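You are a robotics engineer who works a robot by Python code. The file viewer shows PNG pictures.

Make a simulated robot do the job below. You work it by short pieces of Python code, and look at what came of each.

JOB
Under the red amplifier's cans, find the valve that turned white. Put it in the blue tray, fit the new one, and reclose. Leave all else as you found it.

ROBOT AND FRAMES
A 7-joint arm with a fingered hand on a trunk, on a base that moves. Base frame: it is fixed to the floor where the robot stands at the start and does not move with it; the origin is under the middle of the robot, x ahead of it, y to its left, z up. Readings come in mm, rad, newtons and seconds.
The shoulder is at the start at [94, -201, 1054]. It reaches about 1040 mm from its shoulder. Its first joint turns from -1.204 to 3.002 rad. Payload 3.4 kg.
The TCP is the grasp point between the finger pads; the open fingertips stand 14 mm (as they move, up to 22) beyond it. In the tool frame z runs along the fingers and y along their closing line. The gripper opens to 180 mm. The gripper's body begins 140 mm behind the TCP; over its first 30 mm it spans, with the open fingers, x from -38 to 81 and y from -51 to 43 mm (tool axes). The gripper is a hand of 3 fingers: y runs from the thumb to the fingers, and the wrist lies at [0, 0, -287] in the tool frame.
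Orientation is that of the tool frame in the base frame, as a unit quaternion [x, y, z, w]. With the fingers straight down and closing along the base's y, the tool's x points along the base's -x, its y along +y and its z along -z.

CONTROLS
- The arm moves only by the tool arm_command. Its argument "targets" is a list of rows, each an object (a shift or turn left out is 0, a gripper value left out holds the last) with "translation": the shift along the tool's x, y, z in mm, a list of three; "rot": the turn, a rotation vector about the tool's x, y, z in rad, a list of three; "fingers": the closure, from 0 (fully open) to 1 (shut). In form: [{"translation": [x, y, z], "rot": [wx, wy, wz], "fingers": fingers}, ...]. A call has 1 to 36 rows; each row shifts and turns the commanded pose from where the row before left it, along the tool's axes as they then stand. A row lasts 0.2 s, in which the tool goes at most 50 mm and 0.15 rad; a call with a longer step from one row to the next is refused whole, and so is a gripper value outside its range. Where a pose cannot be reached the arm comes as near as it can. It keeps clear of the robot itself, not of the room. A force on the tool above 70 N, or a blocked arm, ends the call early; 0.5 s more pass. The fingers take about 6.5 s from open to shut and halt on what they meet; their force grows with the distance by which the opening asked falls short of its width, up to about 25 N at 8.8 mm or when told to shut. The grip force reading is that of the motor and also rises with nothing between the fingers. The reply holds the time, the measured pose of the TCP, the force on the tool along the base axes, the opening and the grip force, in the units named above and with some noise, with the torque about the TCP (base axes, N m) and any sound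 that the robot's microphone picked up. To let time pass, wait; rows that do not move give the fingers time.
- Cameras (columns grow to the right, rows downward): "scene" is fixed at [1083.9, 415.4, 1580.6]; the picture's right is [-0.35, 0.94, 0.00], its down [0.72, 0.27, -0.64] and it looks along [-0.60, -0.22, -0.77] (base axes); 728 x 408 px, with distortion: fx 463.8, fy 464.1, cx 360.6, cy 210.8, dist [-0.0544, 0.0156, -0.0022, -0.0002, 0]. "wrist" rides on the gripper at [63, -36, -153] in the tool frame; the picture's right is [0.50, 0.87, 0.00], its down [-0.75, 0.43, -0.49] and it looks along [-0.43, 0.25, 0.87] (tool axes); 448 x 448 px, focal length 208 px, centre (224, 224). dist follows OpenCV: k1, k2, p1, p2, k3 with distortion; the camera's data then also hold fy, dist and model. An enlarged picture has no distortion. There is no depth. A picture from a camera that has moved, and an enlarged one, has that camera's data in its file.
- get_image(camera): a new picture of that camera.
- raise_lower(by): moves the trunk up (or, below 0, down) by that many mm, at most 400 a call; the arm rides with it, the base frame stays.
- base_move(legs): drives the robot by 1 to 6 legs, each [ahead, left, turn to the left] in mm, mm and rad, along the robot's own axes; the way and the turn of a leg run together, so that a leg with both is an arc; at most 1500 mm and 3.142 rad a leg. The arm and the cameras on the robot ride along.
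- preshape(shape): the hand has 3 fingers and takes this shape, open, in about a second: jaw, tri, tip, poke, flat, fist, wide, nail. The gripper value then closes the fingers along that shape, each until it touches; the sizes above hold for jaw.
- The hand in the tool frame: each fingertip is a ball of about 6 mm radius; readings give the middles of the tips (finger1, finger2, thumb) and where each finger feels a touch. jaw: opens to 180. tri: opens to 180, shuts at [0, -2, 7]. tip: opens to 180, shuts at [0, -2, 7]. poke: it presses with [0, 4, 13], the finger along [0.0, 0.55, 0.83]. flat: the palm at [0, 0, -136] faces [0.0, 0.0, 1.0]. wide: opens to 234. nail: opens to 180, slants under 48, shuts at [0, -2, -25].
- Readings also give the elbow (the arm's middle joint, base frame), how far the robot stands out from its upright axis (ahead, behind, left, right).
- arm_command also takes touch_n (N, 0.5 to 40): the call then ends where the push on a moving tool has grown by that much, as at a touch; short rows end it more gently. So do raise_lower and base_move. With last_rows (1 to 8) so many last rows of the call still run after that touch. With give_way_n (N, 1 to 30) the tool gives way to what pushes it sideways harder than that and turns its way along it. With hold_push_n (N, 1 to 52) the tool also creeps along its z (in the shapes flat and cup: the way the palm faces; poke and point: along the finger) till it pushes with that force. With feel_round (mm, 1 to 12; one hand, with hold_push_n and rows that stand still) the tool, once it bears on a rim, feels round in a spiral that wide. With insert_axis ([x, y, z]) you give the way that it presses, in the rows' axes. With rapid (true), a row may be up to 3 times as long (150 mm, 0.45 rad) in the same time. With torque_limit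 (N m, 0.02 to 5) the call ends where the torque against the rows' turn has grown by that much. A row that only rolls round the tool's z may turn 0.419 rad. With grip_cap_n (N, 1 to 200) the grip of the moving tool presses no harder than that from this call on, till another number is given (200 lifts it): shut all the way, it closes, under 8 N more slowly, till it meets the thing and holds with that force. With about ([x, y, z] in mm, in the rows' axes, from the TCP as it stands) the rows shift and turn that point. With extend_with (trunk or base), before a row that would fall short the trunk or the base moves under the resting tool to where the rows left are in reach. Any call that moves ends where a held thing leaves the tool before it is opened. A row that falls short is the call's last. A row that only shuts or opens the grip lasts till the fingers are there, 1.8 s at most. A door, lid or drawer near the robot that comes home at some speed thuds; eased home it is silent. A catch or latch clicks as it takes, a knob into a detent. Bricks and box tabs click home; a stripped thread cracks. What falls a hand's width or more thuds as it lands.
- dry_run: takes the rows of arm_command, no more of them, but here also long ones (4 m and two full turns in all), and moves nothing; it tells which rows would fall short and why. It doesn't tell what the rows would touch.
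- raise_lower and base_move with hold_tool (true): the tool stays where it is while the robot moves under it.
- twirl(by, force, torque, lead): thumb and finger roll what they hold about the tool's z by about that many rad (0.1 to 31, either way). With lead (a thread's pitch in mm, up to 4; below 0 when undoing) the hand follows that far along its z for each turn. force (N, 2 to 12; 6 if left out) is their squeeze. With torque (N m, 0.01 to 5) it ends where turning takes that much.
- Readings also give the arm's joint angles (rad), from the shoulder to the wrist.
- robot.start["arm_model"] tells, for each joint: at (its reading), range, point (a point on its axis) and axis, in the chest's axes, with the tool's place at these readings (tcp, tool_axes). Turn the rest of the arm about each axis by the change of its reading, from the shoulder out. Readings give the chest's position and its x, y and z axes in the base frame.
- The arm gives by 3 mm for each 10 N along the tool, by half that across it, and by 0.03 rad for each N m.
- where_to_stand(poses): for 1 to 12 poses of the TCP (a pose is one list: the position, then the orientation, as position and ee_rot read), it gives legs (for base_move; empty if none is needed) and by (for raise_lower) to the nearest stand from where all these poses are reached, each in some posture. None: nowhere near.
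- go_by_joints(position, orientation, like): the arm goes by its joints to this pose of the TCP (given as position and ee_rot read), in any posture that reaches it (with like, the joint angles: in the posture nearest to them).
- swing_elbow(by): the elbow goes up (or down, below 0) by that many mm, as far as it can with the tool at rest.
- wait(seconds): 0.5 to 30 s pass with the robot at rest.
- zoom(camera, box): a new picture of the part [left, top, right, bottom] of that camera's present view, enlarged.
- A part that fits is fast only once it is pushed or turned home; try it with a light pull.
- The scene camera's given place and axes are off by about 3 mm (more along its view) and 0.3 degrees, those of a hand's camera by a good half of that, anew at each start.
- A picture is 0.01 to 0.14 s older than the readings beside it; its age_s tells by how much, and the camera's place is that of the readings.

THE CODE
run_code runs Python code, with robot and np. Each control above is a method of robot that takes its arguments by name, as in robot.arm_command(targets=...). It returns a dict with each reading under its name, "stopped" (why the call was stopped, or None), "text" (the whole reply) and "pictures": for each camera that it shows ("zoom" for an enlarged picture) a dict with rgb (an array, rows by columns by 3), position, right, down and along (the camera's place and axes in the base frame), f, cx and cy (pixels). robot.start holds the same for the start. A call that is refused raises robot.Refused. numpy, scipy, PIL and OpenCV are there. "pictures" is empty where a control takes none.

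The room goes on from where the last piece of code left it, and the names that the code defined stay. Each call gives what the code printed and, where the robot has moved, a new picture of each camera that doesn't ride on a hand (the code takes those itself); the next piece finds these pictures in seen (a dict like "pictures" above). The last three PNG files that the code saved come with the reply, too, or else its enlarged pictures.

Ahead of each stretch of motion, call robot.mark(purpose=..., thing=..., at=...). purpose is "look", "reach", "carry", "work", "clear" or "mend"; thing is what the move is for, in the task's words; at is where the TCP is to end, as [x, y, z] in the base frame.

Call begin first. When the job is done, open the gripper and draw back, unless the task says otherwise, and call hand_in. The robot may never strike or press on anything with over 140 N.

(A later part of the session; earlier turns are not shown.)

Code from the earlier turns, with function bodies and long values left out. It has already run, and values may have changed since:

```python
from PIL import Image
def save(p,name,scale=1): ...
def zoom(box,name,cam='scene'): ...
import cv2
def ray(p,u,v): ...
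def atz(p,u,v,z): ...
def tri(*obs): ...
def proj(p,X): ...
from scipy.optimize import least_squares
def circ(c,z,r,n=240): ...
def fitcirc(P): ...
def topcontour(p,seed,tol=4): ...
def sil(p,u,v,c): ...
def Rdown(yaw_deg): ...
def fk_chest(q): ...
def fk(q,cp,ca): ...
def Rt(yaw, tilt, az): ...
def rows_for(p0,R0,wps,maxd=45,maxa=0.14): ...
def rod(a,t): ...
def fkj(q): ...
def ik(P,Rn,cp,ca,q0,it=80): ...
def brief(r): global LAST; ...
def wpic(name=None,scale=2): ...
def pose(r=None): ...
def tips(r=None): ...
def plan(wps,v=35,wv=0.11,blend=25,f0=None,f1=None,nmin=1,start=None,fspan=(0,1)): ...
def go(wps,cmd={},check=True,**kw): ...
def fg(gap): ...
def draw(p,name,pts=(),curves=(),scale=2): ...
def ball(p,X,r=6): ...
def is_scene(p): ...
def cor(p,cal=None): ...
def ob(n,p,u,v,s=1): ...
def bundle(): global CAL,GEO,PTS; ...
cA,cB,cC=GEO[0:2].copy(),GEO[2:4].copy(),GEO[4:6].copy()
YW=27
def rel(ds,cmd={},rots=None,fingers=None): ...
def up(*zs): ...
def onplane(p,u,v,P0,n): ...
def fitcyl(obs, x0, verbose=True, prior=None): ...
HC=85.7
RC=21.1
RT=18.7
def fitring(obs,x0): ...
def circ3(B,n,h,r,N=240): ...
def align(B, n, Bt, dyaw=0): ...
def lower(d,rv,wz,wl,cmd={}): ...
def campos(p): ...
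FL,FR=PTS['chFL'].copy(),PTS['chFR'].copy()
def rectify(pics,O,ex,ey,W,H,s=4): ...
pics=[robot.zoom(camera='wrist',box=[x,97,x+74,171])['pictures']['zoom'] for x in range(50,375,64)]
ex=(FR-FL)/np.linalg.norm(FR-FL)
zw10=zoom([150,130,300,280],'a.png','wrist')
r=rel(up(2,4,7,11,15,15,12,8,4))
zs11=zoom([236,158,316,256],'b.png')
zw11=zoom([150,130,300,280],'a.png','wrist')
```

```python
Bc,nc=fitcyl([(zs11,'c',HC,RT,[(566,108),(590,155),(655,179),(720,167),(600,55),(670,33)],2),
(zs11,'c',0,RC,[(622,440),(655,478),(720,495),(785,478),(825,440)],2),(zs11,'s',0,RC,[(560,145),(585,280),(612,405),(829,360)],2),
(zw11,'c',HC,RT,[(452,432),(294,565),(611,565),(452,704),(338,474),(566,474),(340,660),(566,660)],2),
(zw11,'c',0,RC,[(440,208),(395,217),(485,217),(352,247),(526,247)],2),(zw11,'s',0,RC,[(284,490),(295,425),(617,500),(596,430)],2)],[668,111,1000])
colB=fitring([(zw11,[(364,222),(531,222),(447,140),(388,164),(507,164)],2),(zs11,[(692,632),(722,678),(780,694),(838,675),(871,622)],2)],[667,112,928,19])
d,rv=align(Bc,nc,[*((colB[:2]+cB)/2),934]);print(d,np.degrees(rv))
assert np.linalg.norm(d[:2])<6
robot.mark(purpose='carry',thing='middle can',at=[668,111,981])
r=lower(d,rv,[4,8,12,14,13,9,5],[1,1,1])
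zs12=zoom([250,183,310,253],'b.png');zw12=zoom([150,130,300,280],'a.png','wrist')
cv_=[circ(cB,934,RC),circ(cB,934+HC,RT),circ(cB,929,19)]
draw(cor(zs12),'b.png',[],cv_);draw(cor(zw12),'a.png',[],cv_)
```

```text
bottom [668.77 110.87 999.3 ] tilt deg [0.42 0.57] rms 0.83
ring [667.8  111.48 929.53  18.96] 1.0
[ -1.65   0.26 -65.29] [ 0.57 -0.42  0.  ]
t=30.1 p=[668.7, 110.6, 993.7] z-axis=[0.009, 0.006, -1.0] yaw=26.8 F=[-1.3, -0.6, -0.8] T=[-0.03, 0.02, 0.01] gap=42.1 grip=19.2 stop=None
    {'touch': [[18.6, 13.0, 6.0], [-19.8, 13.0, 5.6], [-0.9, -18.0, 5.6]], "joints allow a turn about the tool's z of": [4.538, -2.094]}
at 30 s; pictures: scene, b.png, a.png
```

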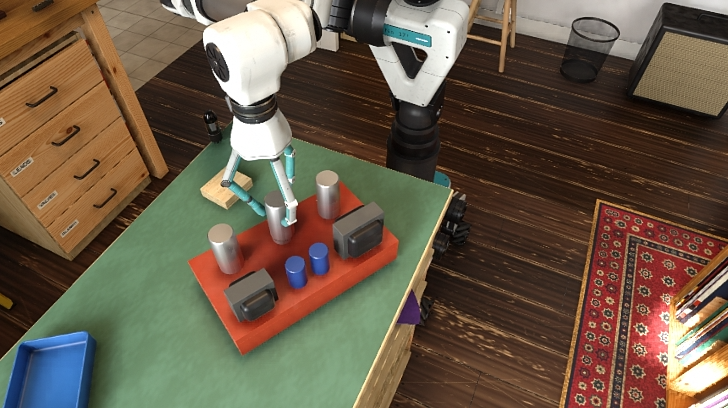

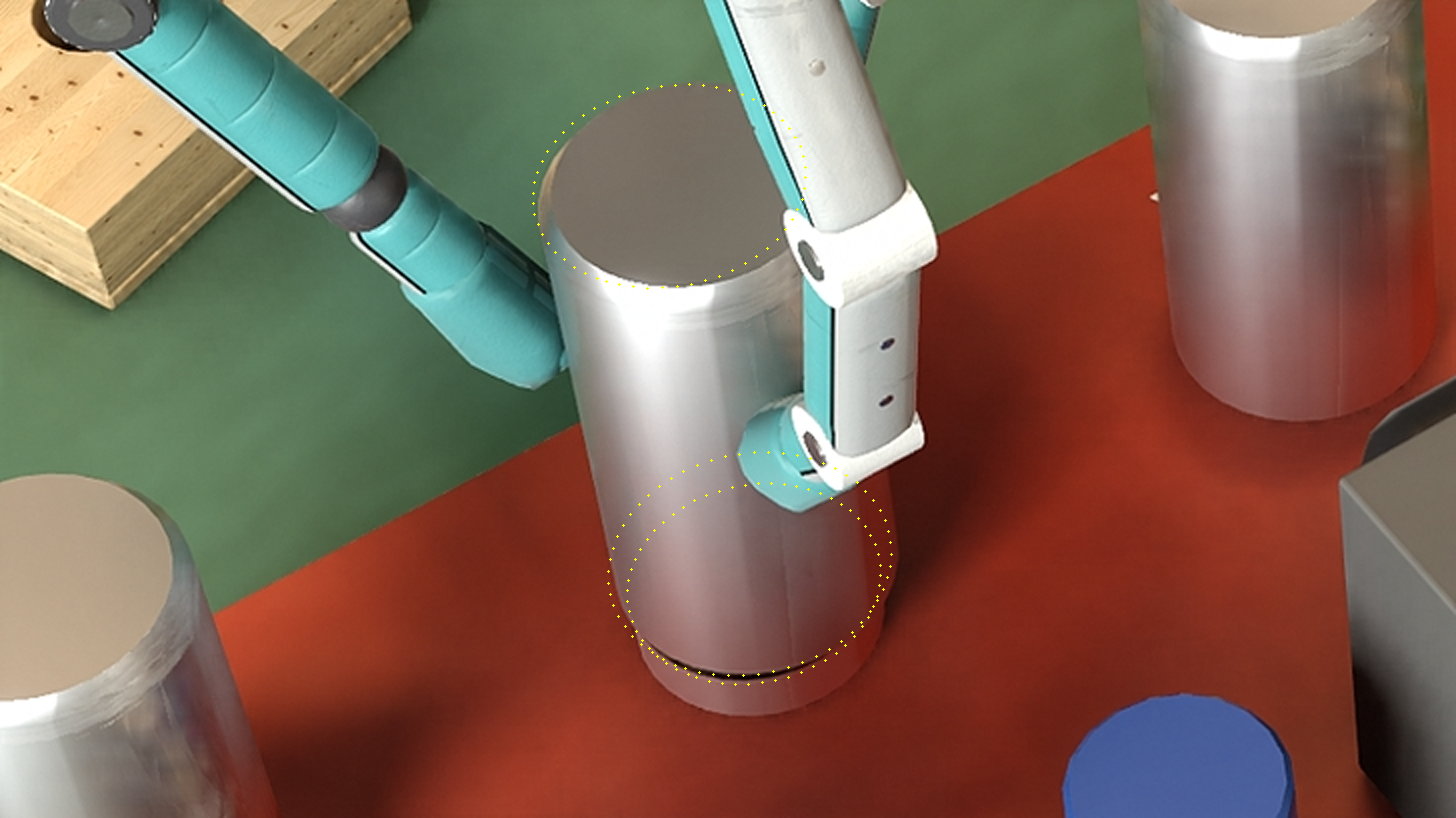

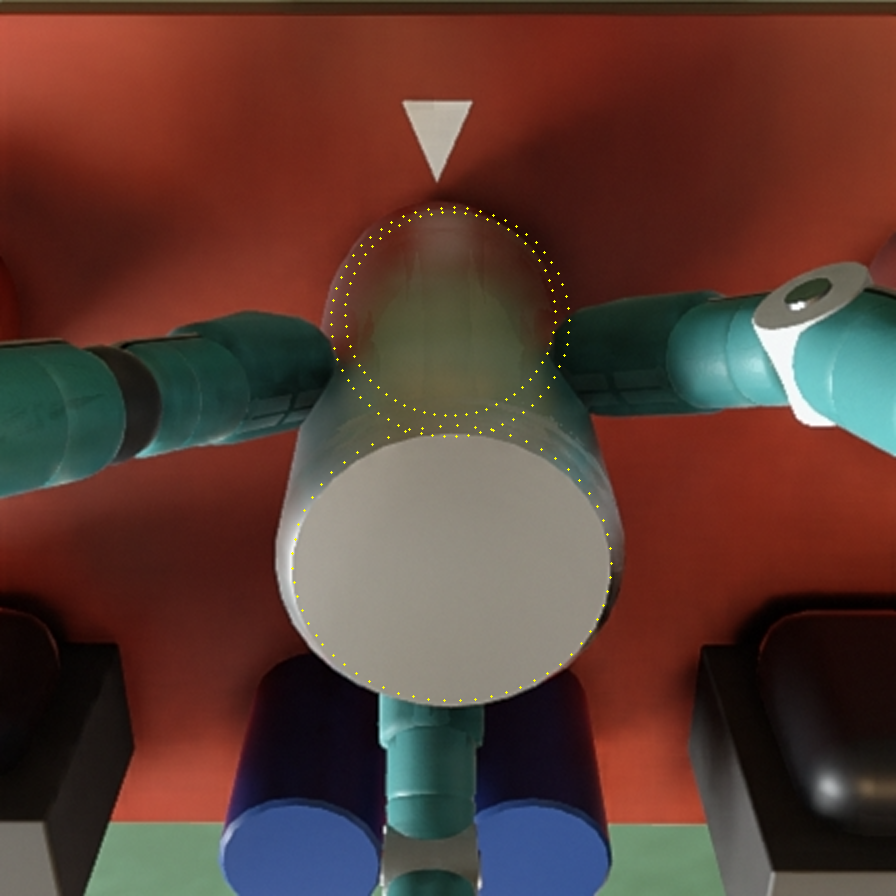

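```python
robot.mark(purpose='work',thing='middle can',at=[669,109.8,980])
r=rel([[0.3,-0.7,-1],[0.1,-0.2,-2]]+up(*[-2.5]*7),cmd={'touch_n':5})
zs8=zoom([250,188,310,253],'b.png')
cv_=[circ(cB,GEO[9],RC),circ(cB,GEO[7],RT)]
draw(cor(zs8),'b.png',[],cv_)
```

```text
t=32.4 p=[668.7, 109.4, 980.2] z-axis=[0.008, 0.008, -1.0] yaw=26.8 F=[2.4, 0.9, 0.2] T=[0.07, -0.01, 0.0] gap=41.8 grip=18.2 stop=stopped in row 9: the force on the tool changed by as much as was asked; the commanded pose now lies on the row's line, as far along as the tool got
    {'touch': [[17.8, 12.0, 5.5], [-21.1, 13.5, 6.2], [-1.2, -18.2, 5.3]], "joints allow a turn about the tool's z of": [4.538, -2.094], 'heard': 'snap', 'stopped in row 9': "the force on the tool changed by as much as was asked; the commanded pose now lies on the row's line, as far along as the tool got"}
at 32 s; pictures: scene, b.png
```

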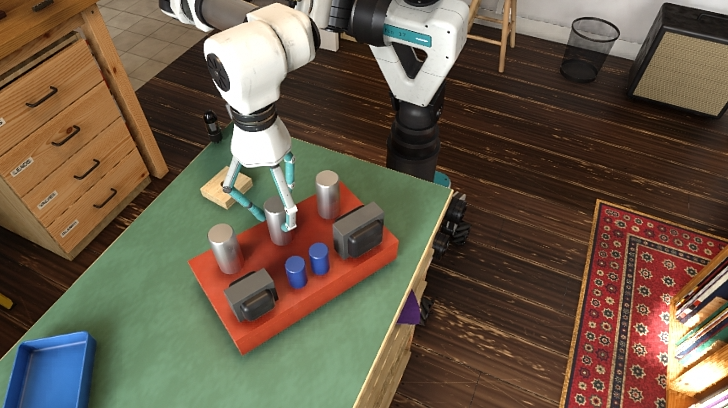

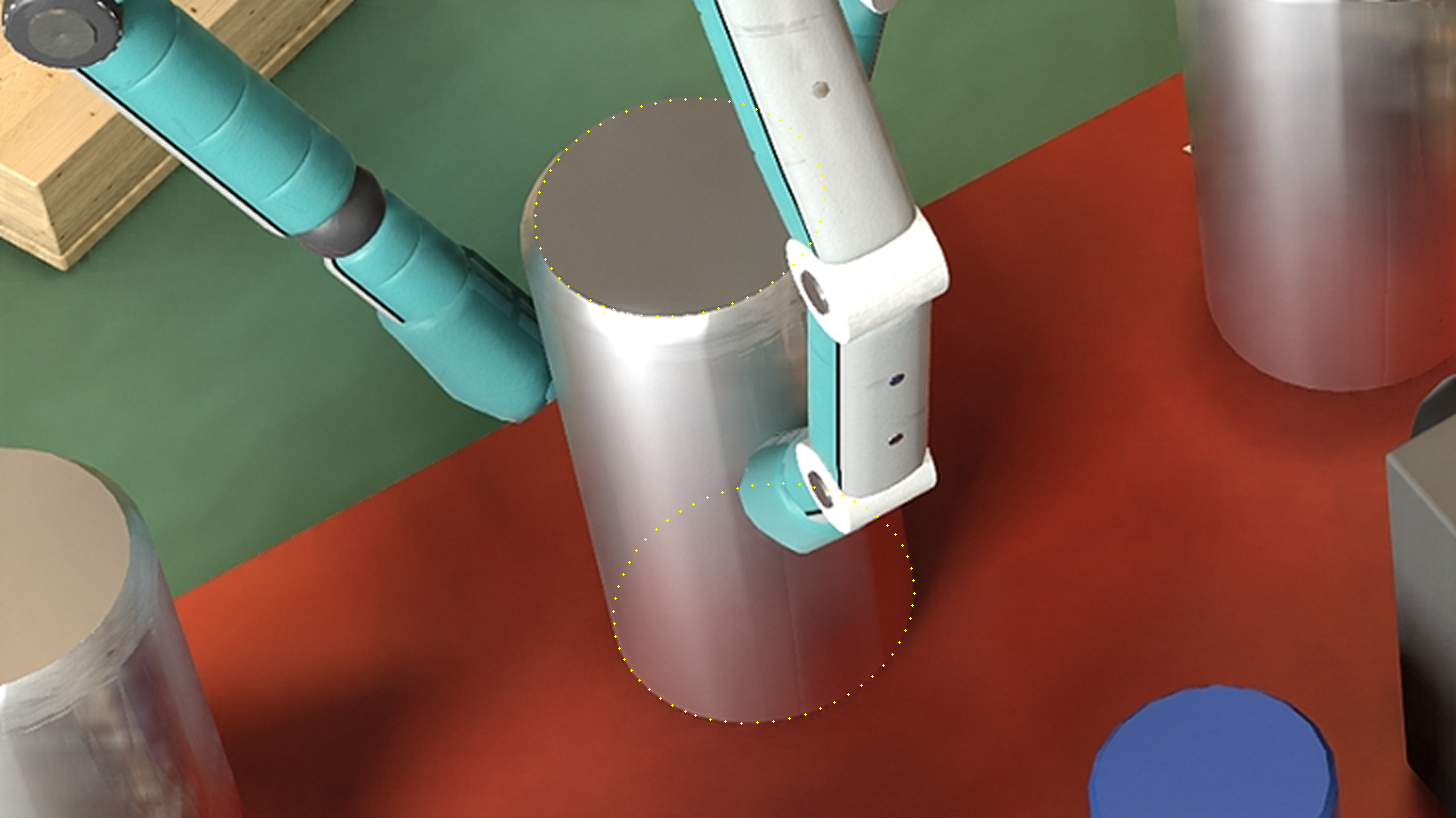

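```python
robot.mark(purpose='work',thing='middle can',at=[668.7,109.4,981.2])
r=rel(up(.35,.35,.3,0,0,0))
if 'heard' not in r:
    robot.mark(purpose='clear',thing='middle can',at=[668.7,109.4,981.2])
    r=brief(robot.arm_command(targets=[{'fingers':fg(62)}]))
zs8=zoom([250,188,310,253],'b.png');draw(cor(zs8),'b.png',[],cv_)
if 'heard' not in r:
    tA=cA+[0.8,-0.9]
    robot.mark(purpose='reach',thing='last can',at=[float(tA[0]),float(tA[1]),981])
    r=go([([*cB,1042],Rdown(YW)),([*tA,1042],Rdown(YW)),([*tA,981],Rdown(YW))],v=18,blend=14)
    print(r['joint angles'])
    zw13=zoom([150,130,300,280],'a.png','wrist')
    draw(cor(zw13),'a.png',tips(),[circ(cA,GEO[9],RC),circ(cA,GEO[7],RT)])
```

```text
t=33.7 p=[668.4, 109.5, 980.4] z-axis=[0.009, 0.006, -1.0] yaw=26.7 F=[5.1, 1.9, -2.2] T=[0.01, -0.03, 0.0] gap=41.8 grip=18.9 stop=None
    {'mean force': [3.55, 1.29, -1.41], 'touch': [[17.6, 12.0, 5.7], [-20.9, 13.2, 6.6], [-0.6, -18.2, 4.4]], "joints allow a turn about the tool's z of": [4.538, -2.094]}
t=35.5 p=[667.9, 107.9, 980.7] z-axis=[0.009, 0.006, -1.0] yaw=26.8 F=[-0.2, -0.1, -1.2] T=[-0.01, 0.03, 0.02] gap=61.1 grip=0.0 stop=None
    {'mean force': [0.85, 0.28, 0.19], "joints allow a turn about the tool's z of": [4.538, -2.094]}
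t=38.8 p=[751.5, 57.4, 981.3] z-axis=[-0.001, 0.006, -1.0] yaw=26.8 F=[0.5, 0.5, -0.8] T=[0.0, 0.01, 0.03] gap=61.3 grip=0.0 stop=None
    {"joints allow a turn about the tool's z of": [4.538, -1.745]}
[2.189, 0.234, -1.595, 1.143, 1.874, -1.768, -1.239]
at 39 s; pictures: scene, b.png, a.png
```

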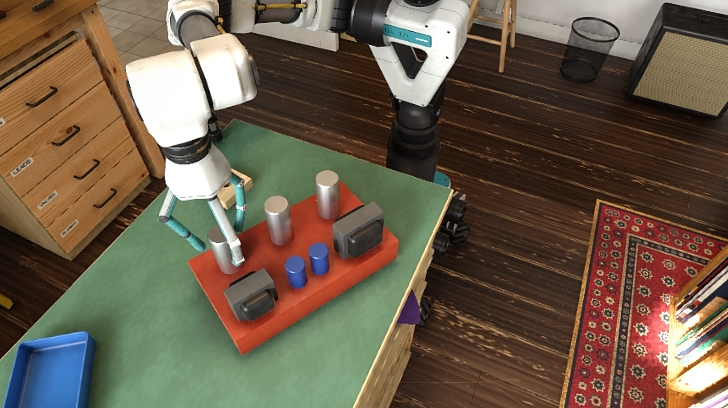

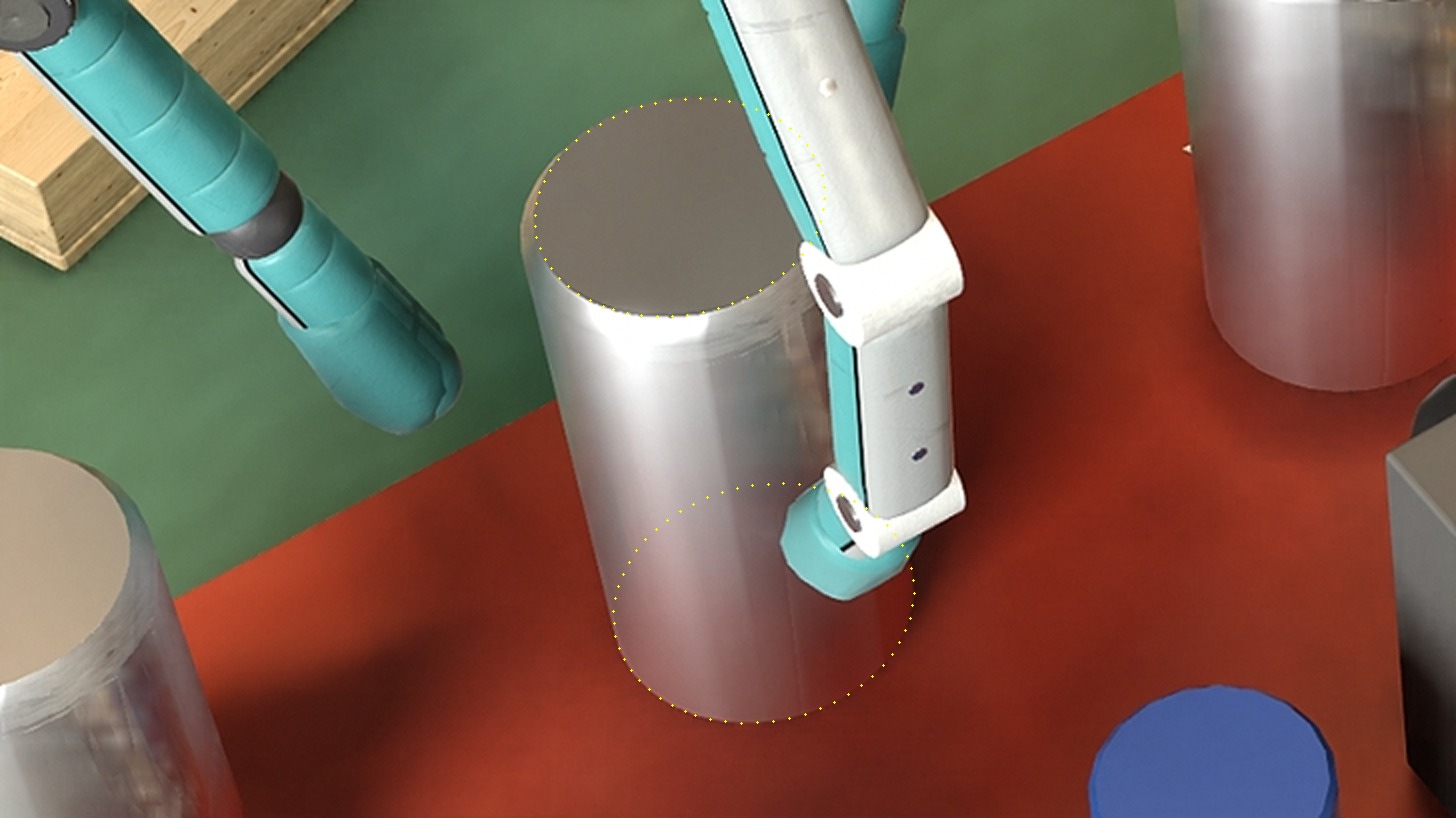

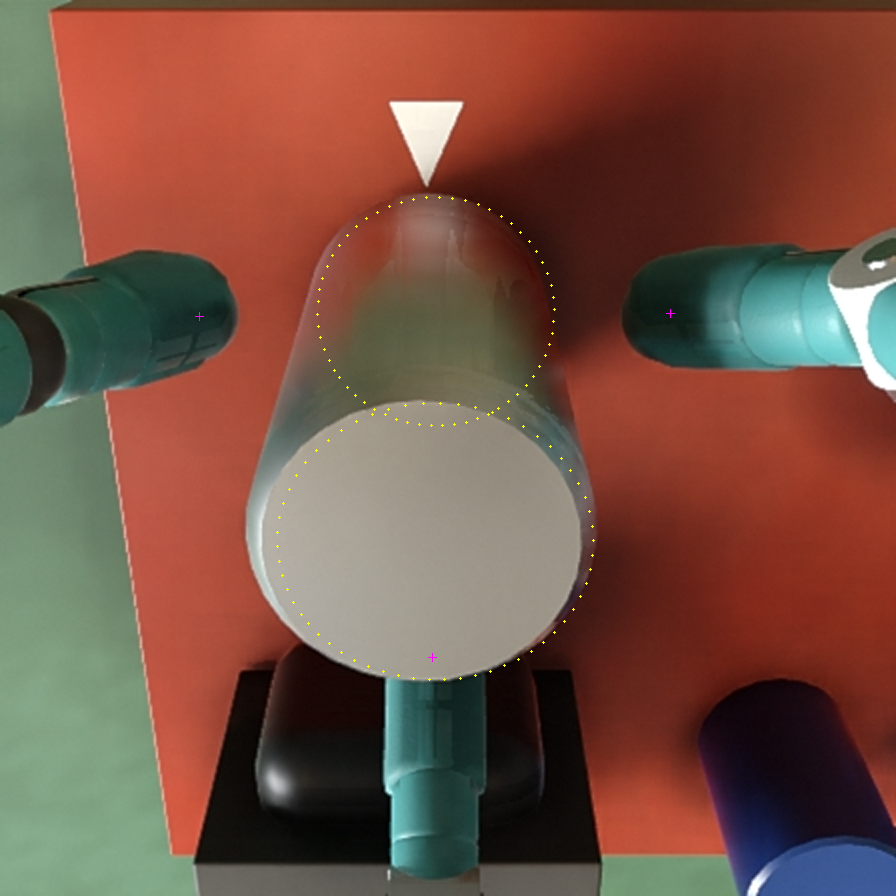

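```python
robot.mark(purpose='reach',thing='last can',at=[751.2,55,981])
r=brief(robot.arm_command(targets=[{'translation':[1.3,-1.9,0],'fingers':fg(52)},{'fingers':fg(35.5)}]))
robot.mark(purpose='work',thing='last can',at=[751,55.5,1077])
r=rel(up(2,4,7,11,16,18,18,13,7))
print(r['fingertips'],r['joint angles'])
zs14=zoom([175,185,265,285],'b.png');save(zs14,'b.png',2)
zw14=zoom([150,130,300,280],'a.png','wrist');save(zw14,'a.png',2)
```

```text
t=40.2 p=[752.9, 55.7, 980.9] z-axis=[-0.001, 0.006, -1.0] yaw=26.8 F=[-0.8, 0.3, -1.3] T=[0.05, 0.02, 0.02] gap=42.7 grip=21.2 stop=None
    {'touch': [[15.8, 10.0, 6.1], [-19.0, 10.8, 5.9], [-0.3, -21.2, 4.6]], "joints allow a turn about the tool's z of": [4.538, -1.745], 'heard': 'pop'}
t=42.8 p=[751.1, 56.2, 1077.9] z-axis=[-0.001, 0.006, -1.0] yaw=26.8 F=[-0.2, 0.7, 0.7] T=[-0.03, -0.02, -0.03] gap=41.9 grip=18.3 stop=None
    {'touch': [[17.5, 10.0, 5.7], [-19.4, 11.6, 6.5], [-0.5, -20.7, 5.3]], "joints allow a turn about the tool's z of": [4.712, -1.571]}
[[20.1, 10.7, 5.6], [-22.4, 13.1, 5.6], [0.6, -25.6, 5.7]] [2.288, 0.105, -1.539, 0.843, 1.883, -1.93, -1.37]
at 43 s; pictures: scene, b.png, a.png
```

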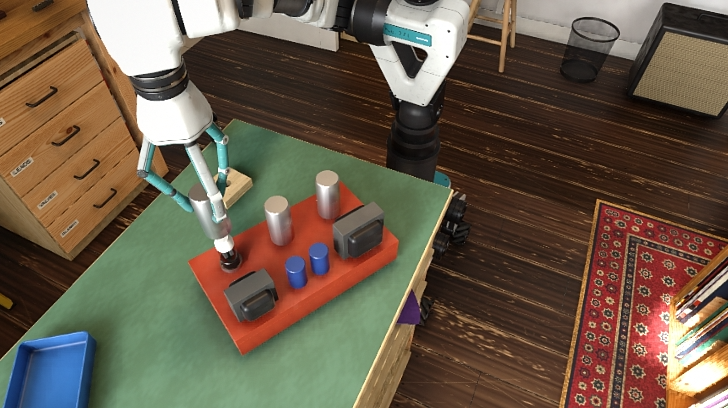

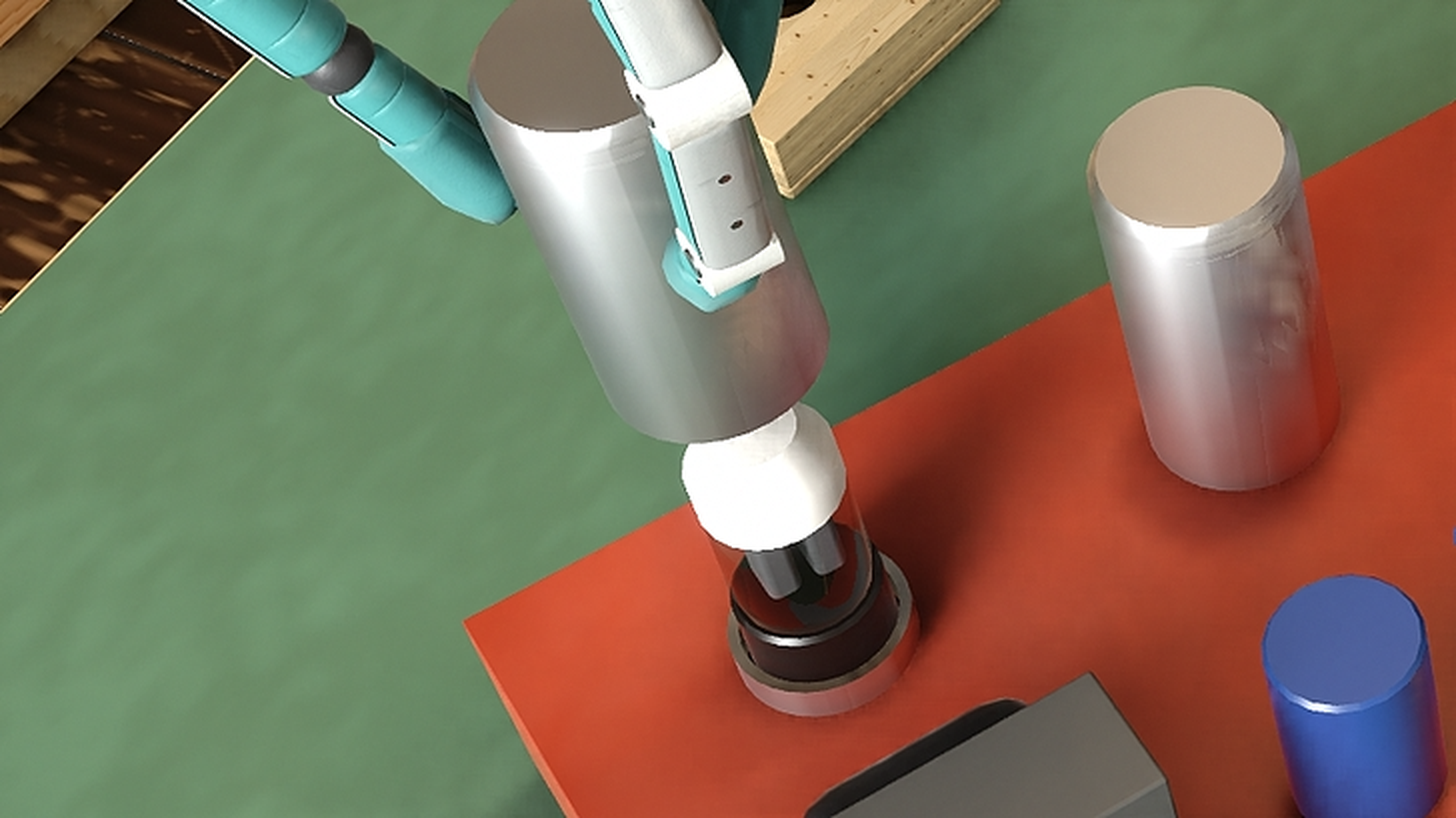

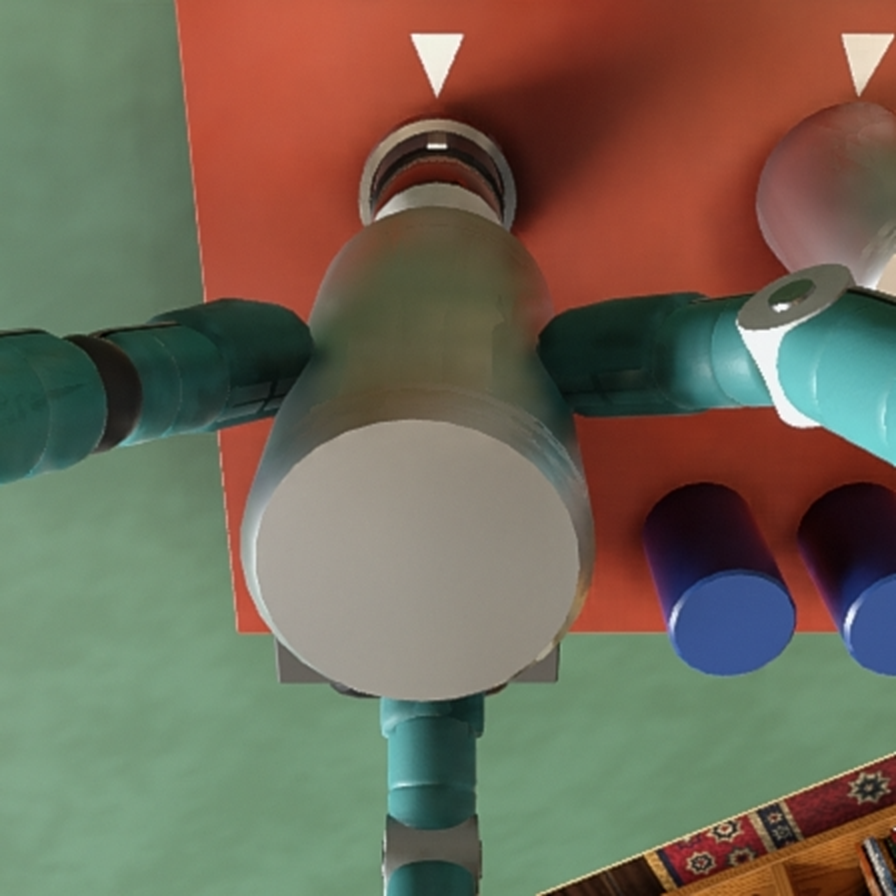

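```python
PK=np.array([530.,40.])
robot.mark(purpose='carry',thing='last can',at=[530,40,921])
r=go([([600,40,1077],Rdown(YW)),([*PK,1030],Rdown(YW)),([*PK,932],Rdown(YW))],v=30,blend=30)
r=rel(up(*[-2.5]*9),cmd={'touch_n':2.5})
zs15=zoom([195,215,255,280],'b.png');save(zs15,'b.png',2)
zw15=zoom([150,130,300,280],'a.png','wrist');save(zw15,'a.png',2)
W15=wpic('w.png')
```

```text
t=45.9 p=[530.3, 37.6, 930.6] z-axis=[0.002, -0.001, -1.0] yaw=27.1 F=[0.2, 0.6, -0.7] T=[-0.04, 0.03, -0.02] gap=41.9 grip=18.7 stop=None
    {'touch': [[16.4, 10.1, 5.9], [-19.1, 10.2, 5.8], [0.0, -21.0, 4.5]], "joints allow a turn about the tool's z of": [4.189, -2.269]}
t=47.9 p=[529.8, 38.5, 918.0] z-axis=[0.003, -0.003, -1.0] yaw=27.2 F=[-0.1, 0.9, 1.0] T=[-0.05, 0.0, 0.0] gap=41.8 grip=18.5 stop=stopped in row 7: the force on the tool changed by as much as was asked; the commanded pose now lies on the row's line, as far along as the tool got
    {'touch': [[17.2, 10.1, 4.9], [-18.8, 10.7, 6.3], [-0.2, -20.8, 6.0]], "joints allow a turn about the tool's z of": [4.189, -2.269], 'stopped in row 7': "the force on the tool changed by as much as was asked; the commanded pose now lies on the row's line, as far along as the tool got"}
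at 48 s; pictures: scene, b.png, a.png, w.png
```

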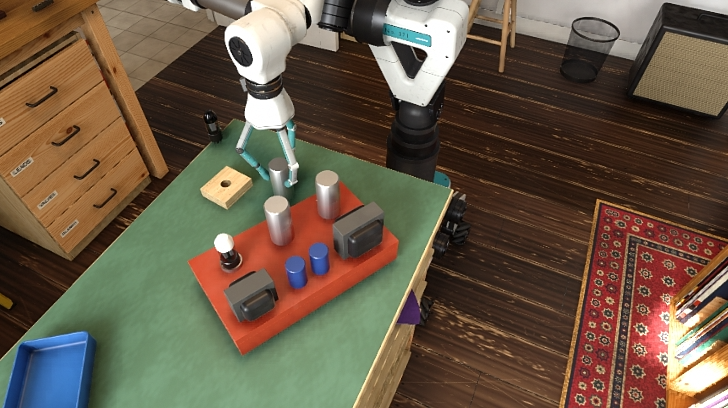

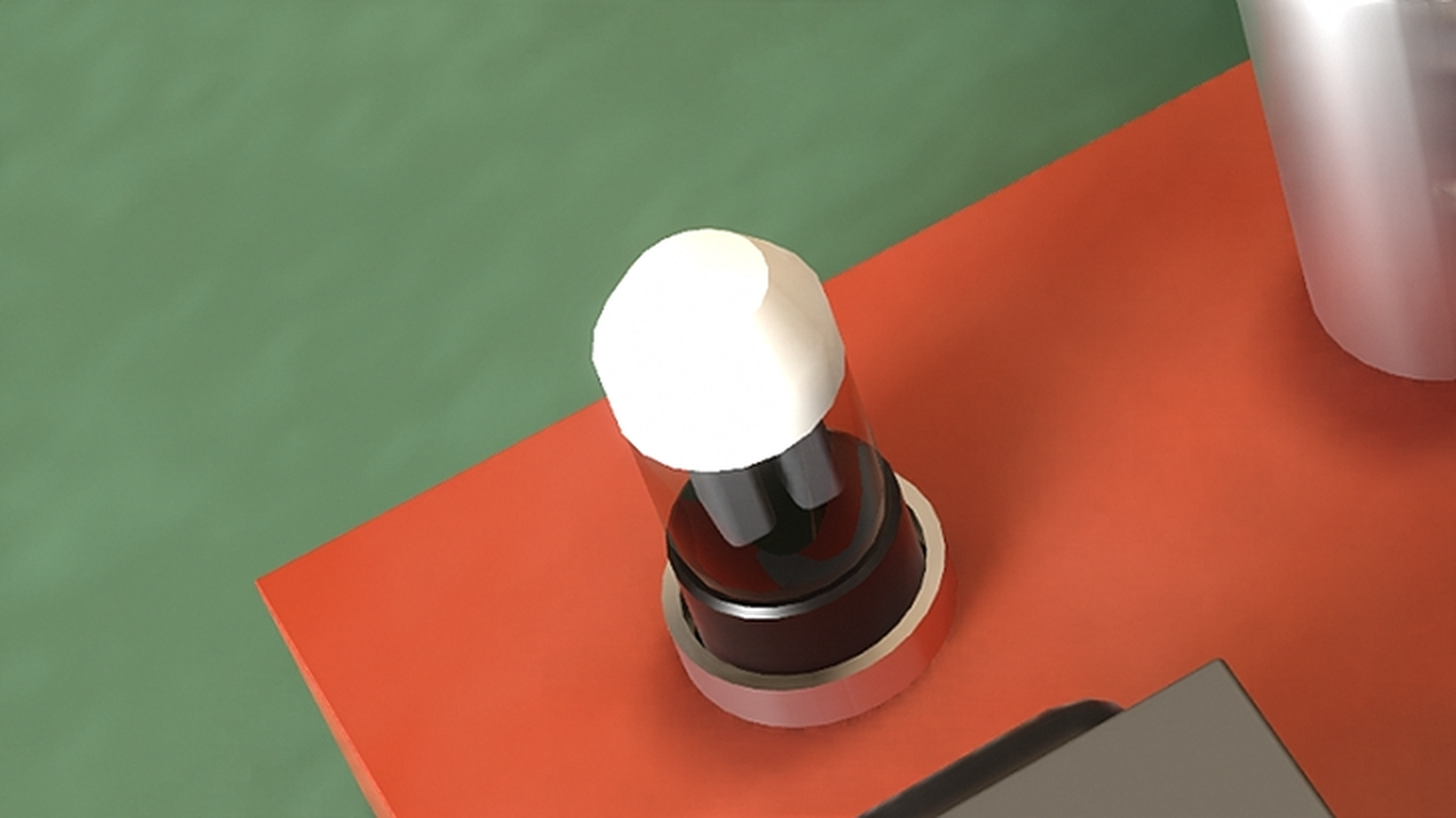

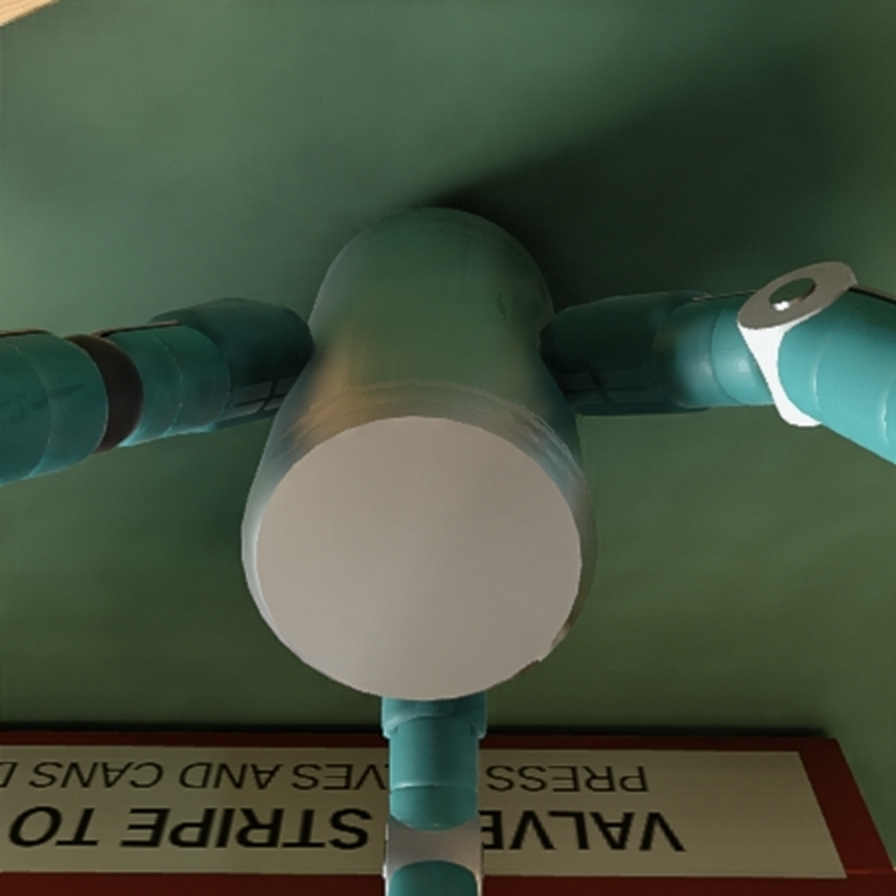

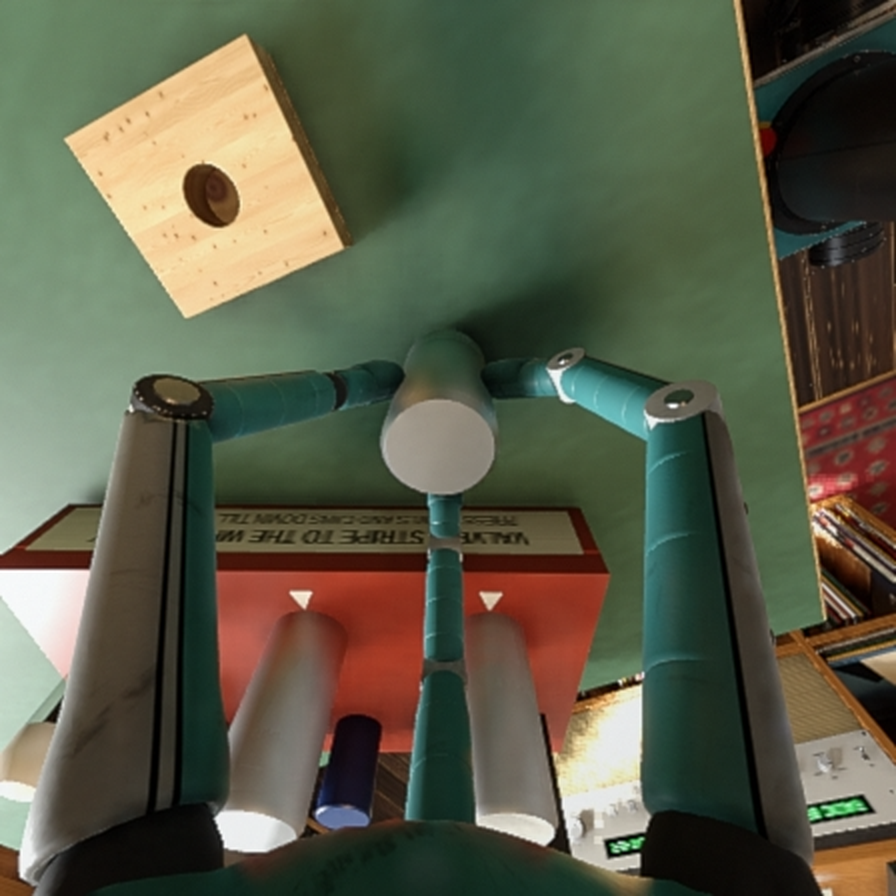

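```python
ZT=858.
q=cor(zs15)
for nm,pts in dict(top=[(708,229),(768,280),(750,243),(660,245),(760,308)],getter=[(620,430),(660,462),(715,471),(775,458),(820,424),(843,375)],base=[(680,582),(720,610),(770,617),(830,602),(880,560),(900,510)],collar=[(662,600),(690,660),(780,690),(870,668),(930,605),(944,540)],collar_in=[(680,610),(715,658),(780,675),(860,655),(915,598),(927,550)]).items():
    s=least_squares(lambda x:[np.linalg.norm(atz(q,u/2,v/2,x[0])[:2]-cA)-x[1] for u,v in pts],[{'top':995,'getter':975,'base':945}.get(nm,929),14]);print(nm,s.x,np.abs(s.fun).max())
zt2=zoom([0,315,130,408],'t1.png');save(zt2,'t1.png',2)
zv2=zoom([192,105,236,148],'t2.png');save(zv2,'t2.png',2)
```

```text
top [993.37   9.09] 0.24438278020451065
getter [974.13  14.74] 0.2795332268675814
base [941.77  15.33] 0.1903628543331024
collar [929.34  18.75] 0.26525662294857355
collar_in [929.75  16.54] 0.2718056772647124
at 48 s; pictures: t1.png, t2.png
```

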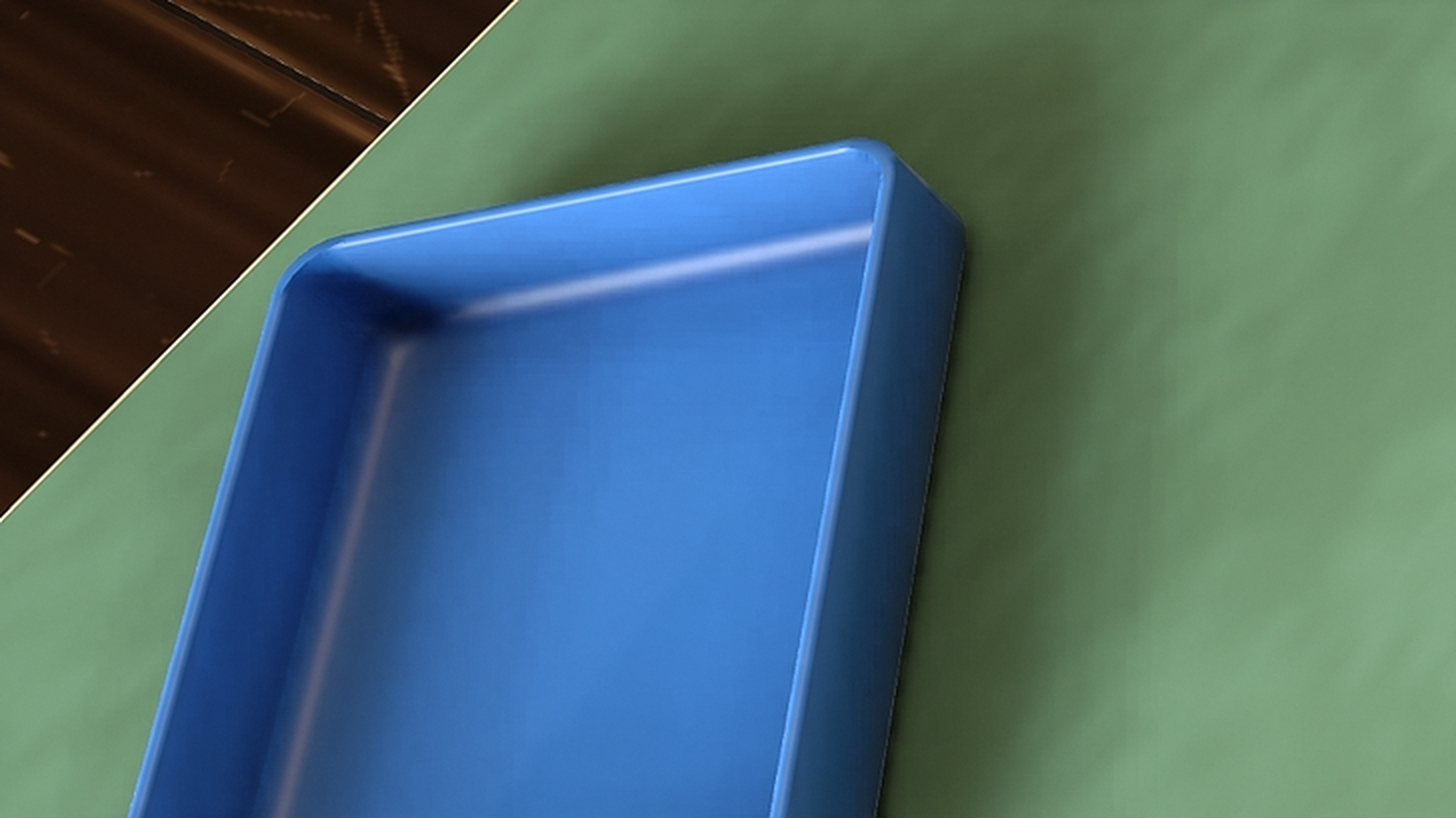

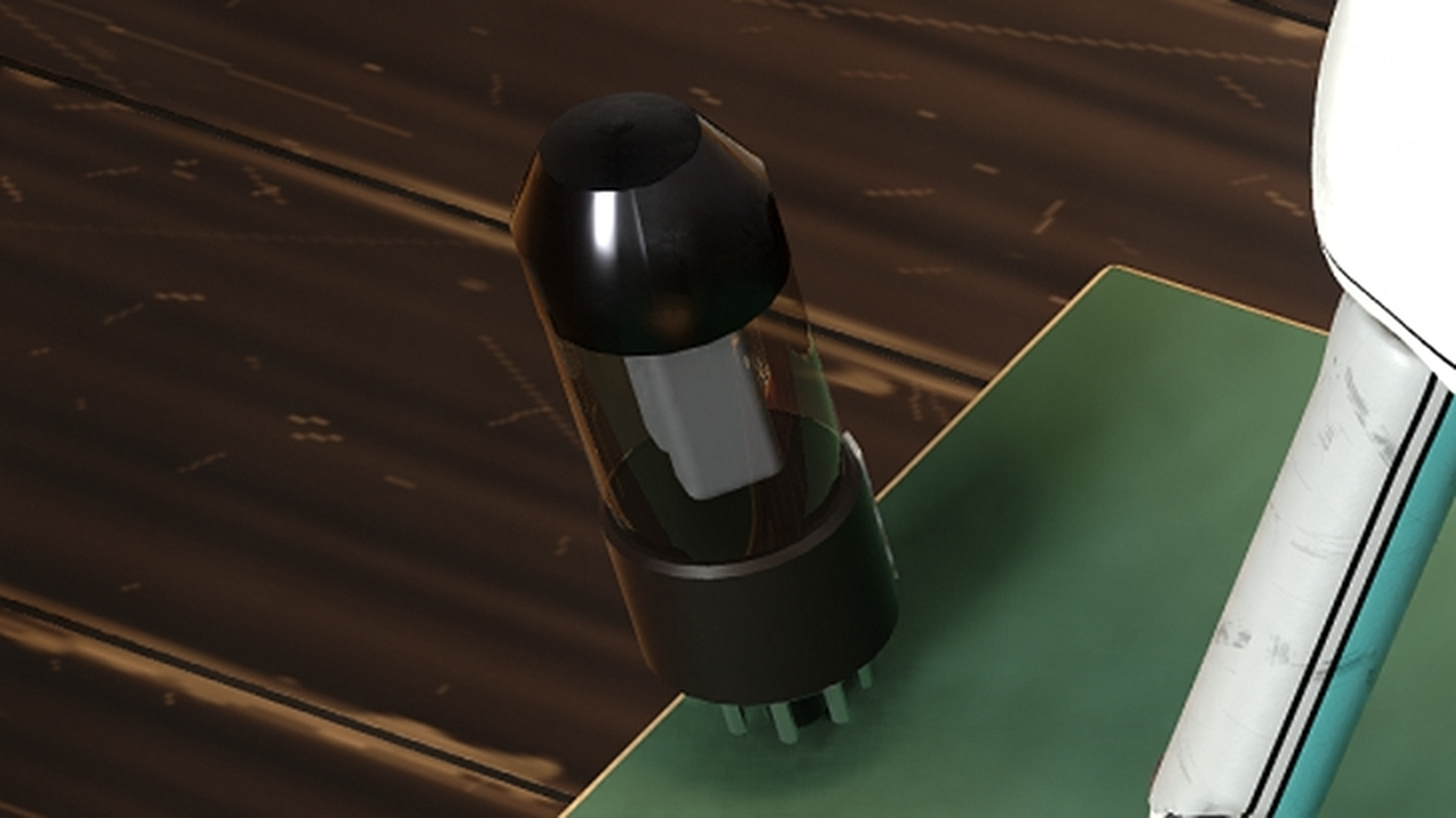

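```python
q=cor(zt2)
bl=[atz(q,u/2,v/2,ZT+2) for u,v in [(963,260),(879,815)]];print('side bottom',bl)
e=bl[1]-bl[0];e/=np.linalg.norm(e);nn=np.array([-e[1],e[0],0]);print('axis az',np.degrees(np.arctan2(e[1],e[0])))
for h in (25,30,35,40,45):
    t=[atz(q,u/2,v/2,ZT+h) for u,v in [(893,190),(785,815)]];print(h,[(x-bl[0])@nn for x in t])
for h in (35,):
    rim=[atz(q,u/2,v/2,ZT+h) for u,v in [(903,130),(286,250),(130,815),(785,815)]];print(np.array(rim))
q=cor(zv2)
topc=[(540,150),(560,180),(610,191),(665,178),(702,135),(685,103),(635,92),(575,108)]
basebot=[(650,672),(685,695),(740,704),(810,694),(865,662),(896,620)]
basetop=[(612,538),(645,568),(710,579),(780,562),(835,525),(860,480)]
get=[(555,333),(600,351),(650,355),(720,337),(765,308),(789,270)]
pins=[(737,731),(789,739),(841,720),(867,683)]
def res(x):
    c=x[:2];zt=x[2];f=lambda pts,z,r:[np.linalg.norm(atz(q,u/2,v/2,z)[:2]-c)-r for u,v in pts]
    return np.r_[f(topc,zt,9.1),f(get,zt-19.3,14.7),f(basetop,zt-51.8,15.3),f(basebot,x[3],15.3),f(pins,ZT,x[4])]
s=least_squares(res,[440,-177,944,872,8.7]);print(s.x,np.abs(s.fun).max())
print([atz(q,u/2,v/2,ZT) for u,v in pins],fitcirc([atz(q,u/2,v/2,ZT) for u,v in pins]))
s=least_squares(lambda x:res(np.r_[x,8.73]),[440,-177,944,872]);print(s.x,np.abs(s.fun).max())
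cV=s.x[:2].copy()
for u,v in pins:
    m=atz(q,u/2,v/2,ZT)[:2]-cV;print('pin az',np.degrees(np.arctan2(m[1],m[0])))
m=atz(q,853/2,443/2,s.x[2]-52)[:2]-cV;print('stripe',np.degrees(np.arctan2(m[1],m[0])),np.linalg.norm(m))
```

```text
side bottom [array([ 942.22, -104.3 ,  860.  ]), array([1031.2 ,  -45.89,  860.  ])]
axis az 33.28078027720051
25 [np.float64(-3.73976255581396), np.float64(-4.49118725676346)]
30 [np.float64(-1.1579790179895855), np.float64(-1.9040027703616382)]
35 [np.float64(1.4238045198348517), np.float64(0.6831817160404066)]
40 [np.float64(4.005588057659336), np.float64(3.2703662024422284)]
45 [np.float64(6.587371595483711), np.float64(5.857550688844179)]
[[ 931.61 -109.54  893.  ]
 [ 991.35 -200.95  893.  ]
 [1078.1  -144.62  893.  ]
 [1039.11  -39.88  893.  ]]
[ 435.31 -183.06  942.08  869.53    8.81] 1.0381001616030296
[array([ 443.87, -185.64,  858.  ]), array([ 442.9 , -178.87,  858.  ]), array([ 437.65, -174.74,  858.  ]), array([ 430.63, -175.35,  858.  ])] (array([ 434.92, -183.51]), np.float64(9.209722208924356))
[ 435.39 -182.98  942.16  869.62] 1.033382929779993
pin az -17.371278269700653
pin az 28.6856657834606
pin az 74.62301649541403
pin az 121.95323006282902
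stripe 144.3144129326297 15.854968741740354
at 48 s; pictures: none, as the robot has not moved
```

```python
robot.mark(purpose='clear',thing='last can',at=[530,38.5,918])
r=brief(robot.arm_command(targets=[{'fingers':fg(62)}]))
zs16=zoom([250,145,310,210],'b.png');zw16=zoom([150,130,300,280],'c.png','wrist');save(zw16,'c.png',2);rel16=r
tA=cA+[1.0,-1.5]
robot.mark(purpose='reach',thing='white valve',at=[float(tA[0]),float(tA[1]),974])
r=go([([530,38.5,985],Rdown(YW)),([590,35,1042],Rdown(YW)),([*tA,1042],Rdown(YW)),([*tA,974],Rdown(YW))],v=26,blend=18,f0=fg(62),f1=fg(50),fspan=(.35,.5))
zw17=zoom([150,130,300,280],'a.png','wrist')
draw(cor(zw17),'a.png',tips(),[circ(cA,993.4,9.1),circ(cA,929.4,18.8)])
```

```text
t=49.1 p=[529.2, 39.3, 917.7] z-axis=[0.002, -0.001, -1.0] yaw=27.2 F=[-0.2, -0.1, -0.6] T=[0.0, 0.01, 0.0] gap=60.9 grip=0.1 stop=None
    {'mean force': [-0.16, 0.45, 0.91], "joints allow a turn about the tool's z of": [4.189, -2.269]}
t=53.0 p=[751.7, 55.6, 975.6] z-axis=[0.003, -0.003, -1.0] yaw=27.2 F=[0.0, 0.9, -0.2] T=[-0.03, 0.02, -0.01] gap=50.9 grip=0.0 stop=None
    {"joints allow a turn about the tool's z of": [4.538, -1.745]}
at 53 s; pictures: scene, b.png, c.png, a.png
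```

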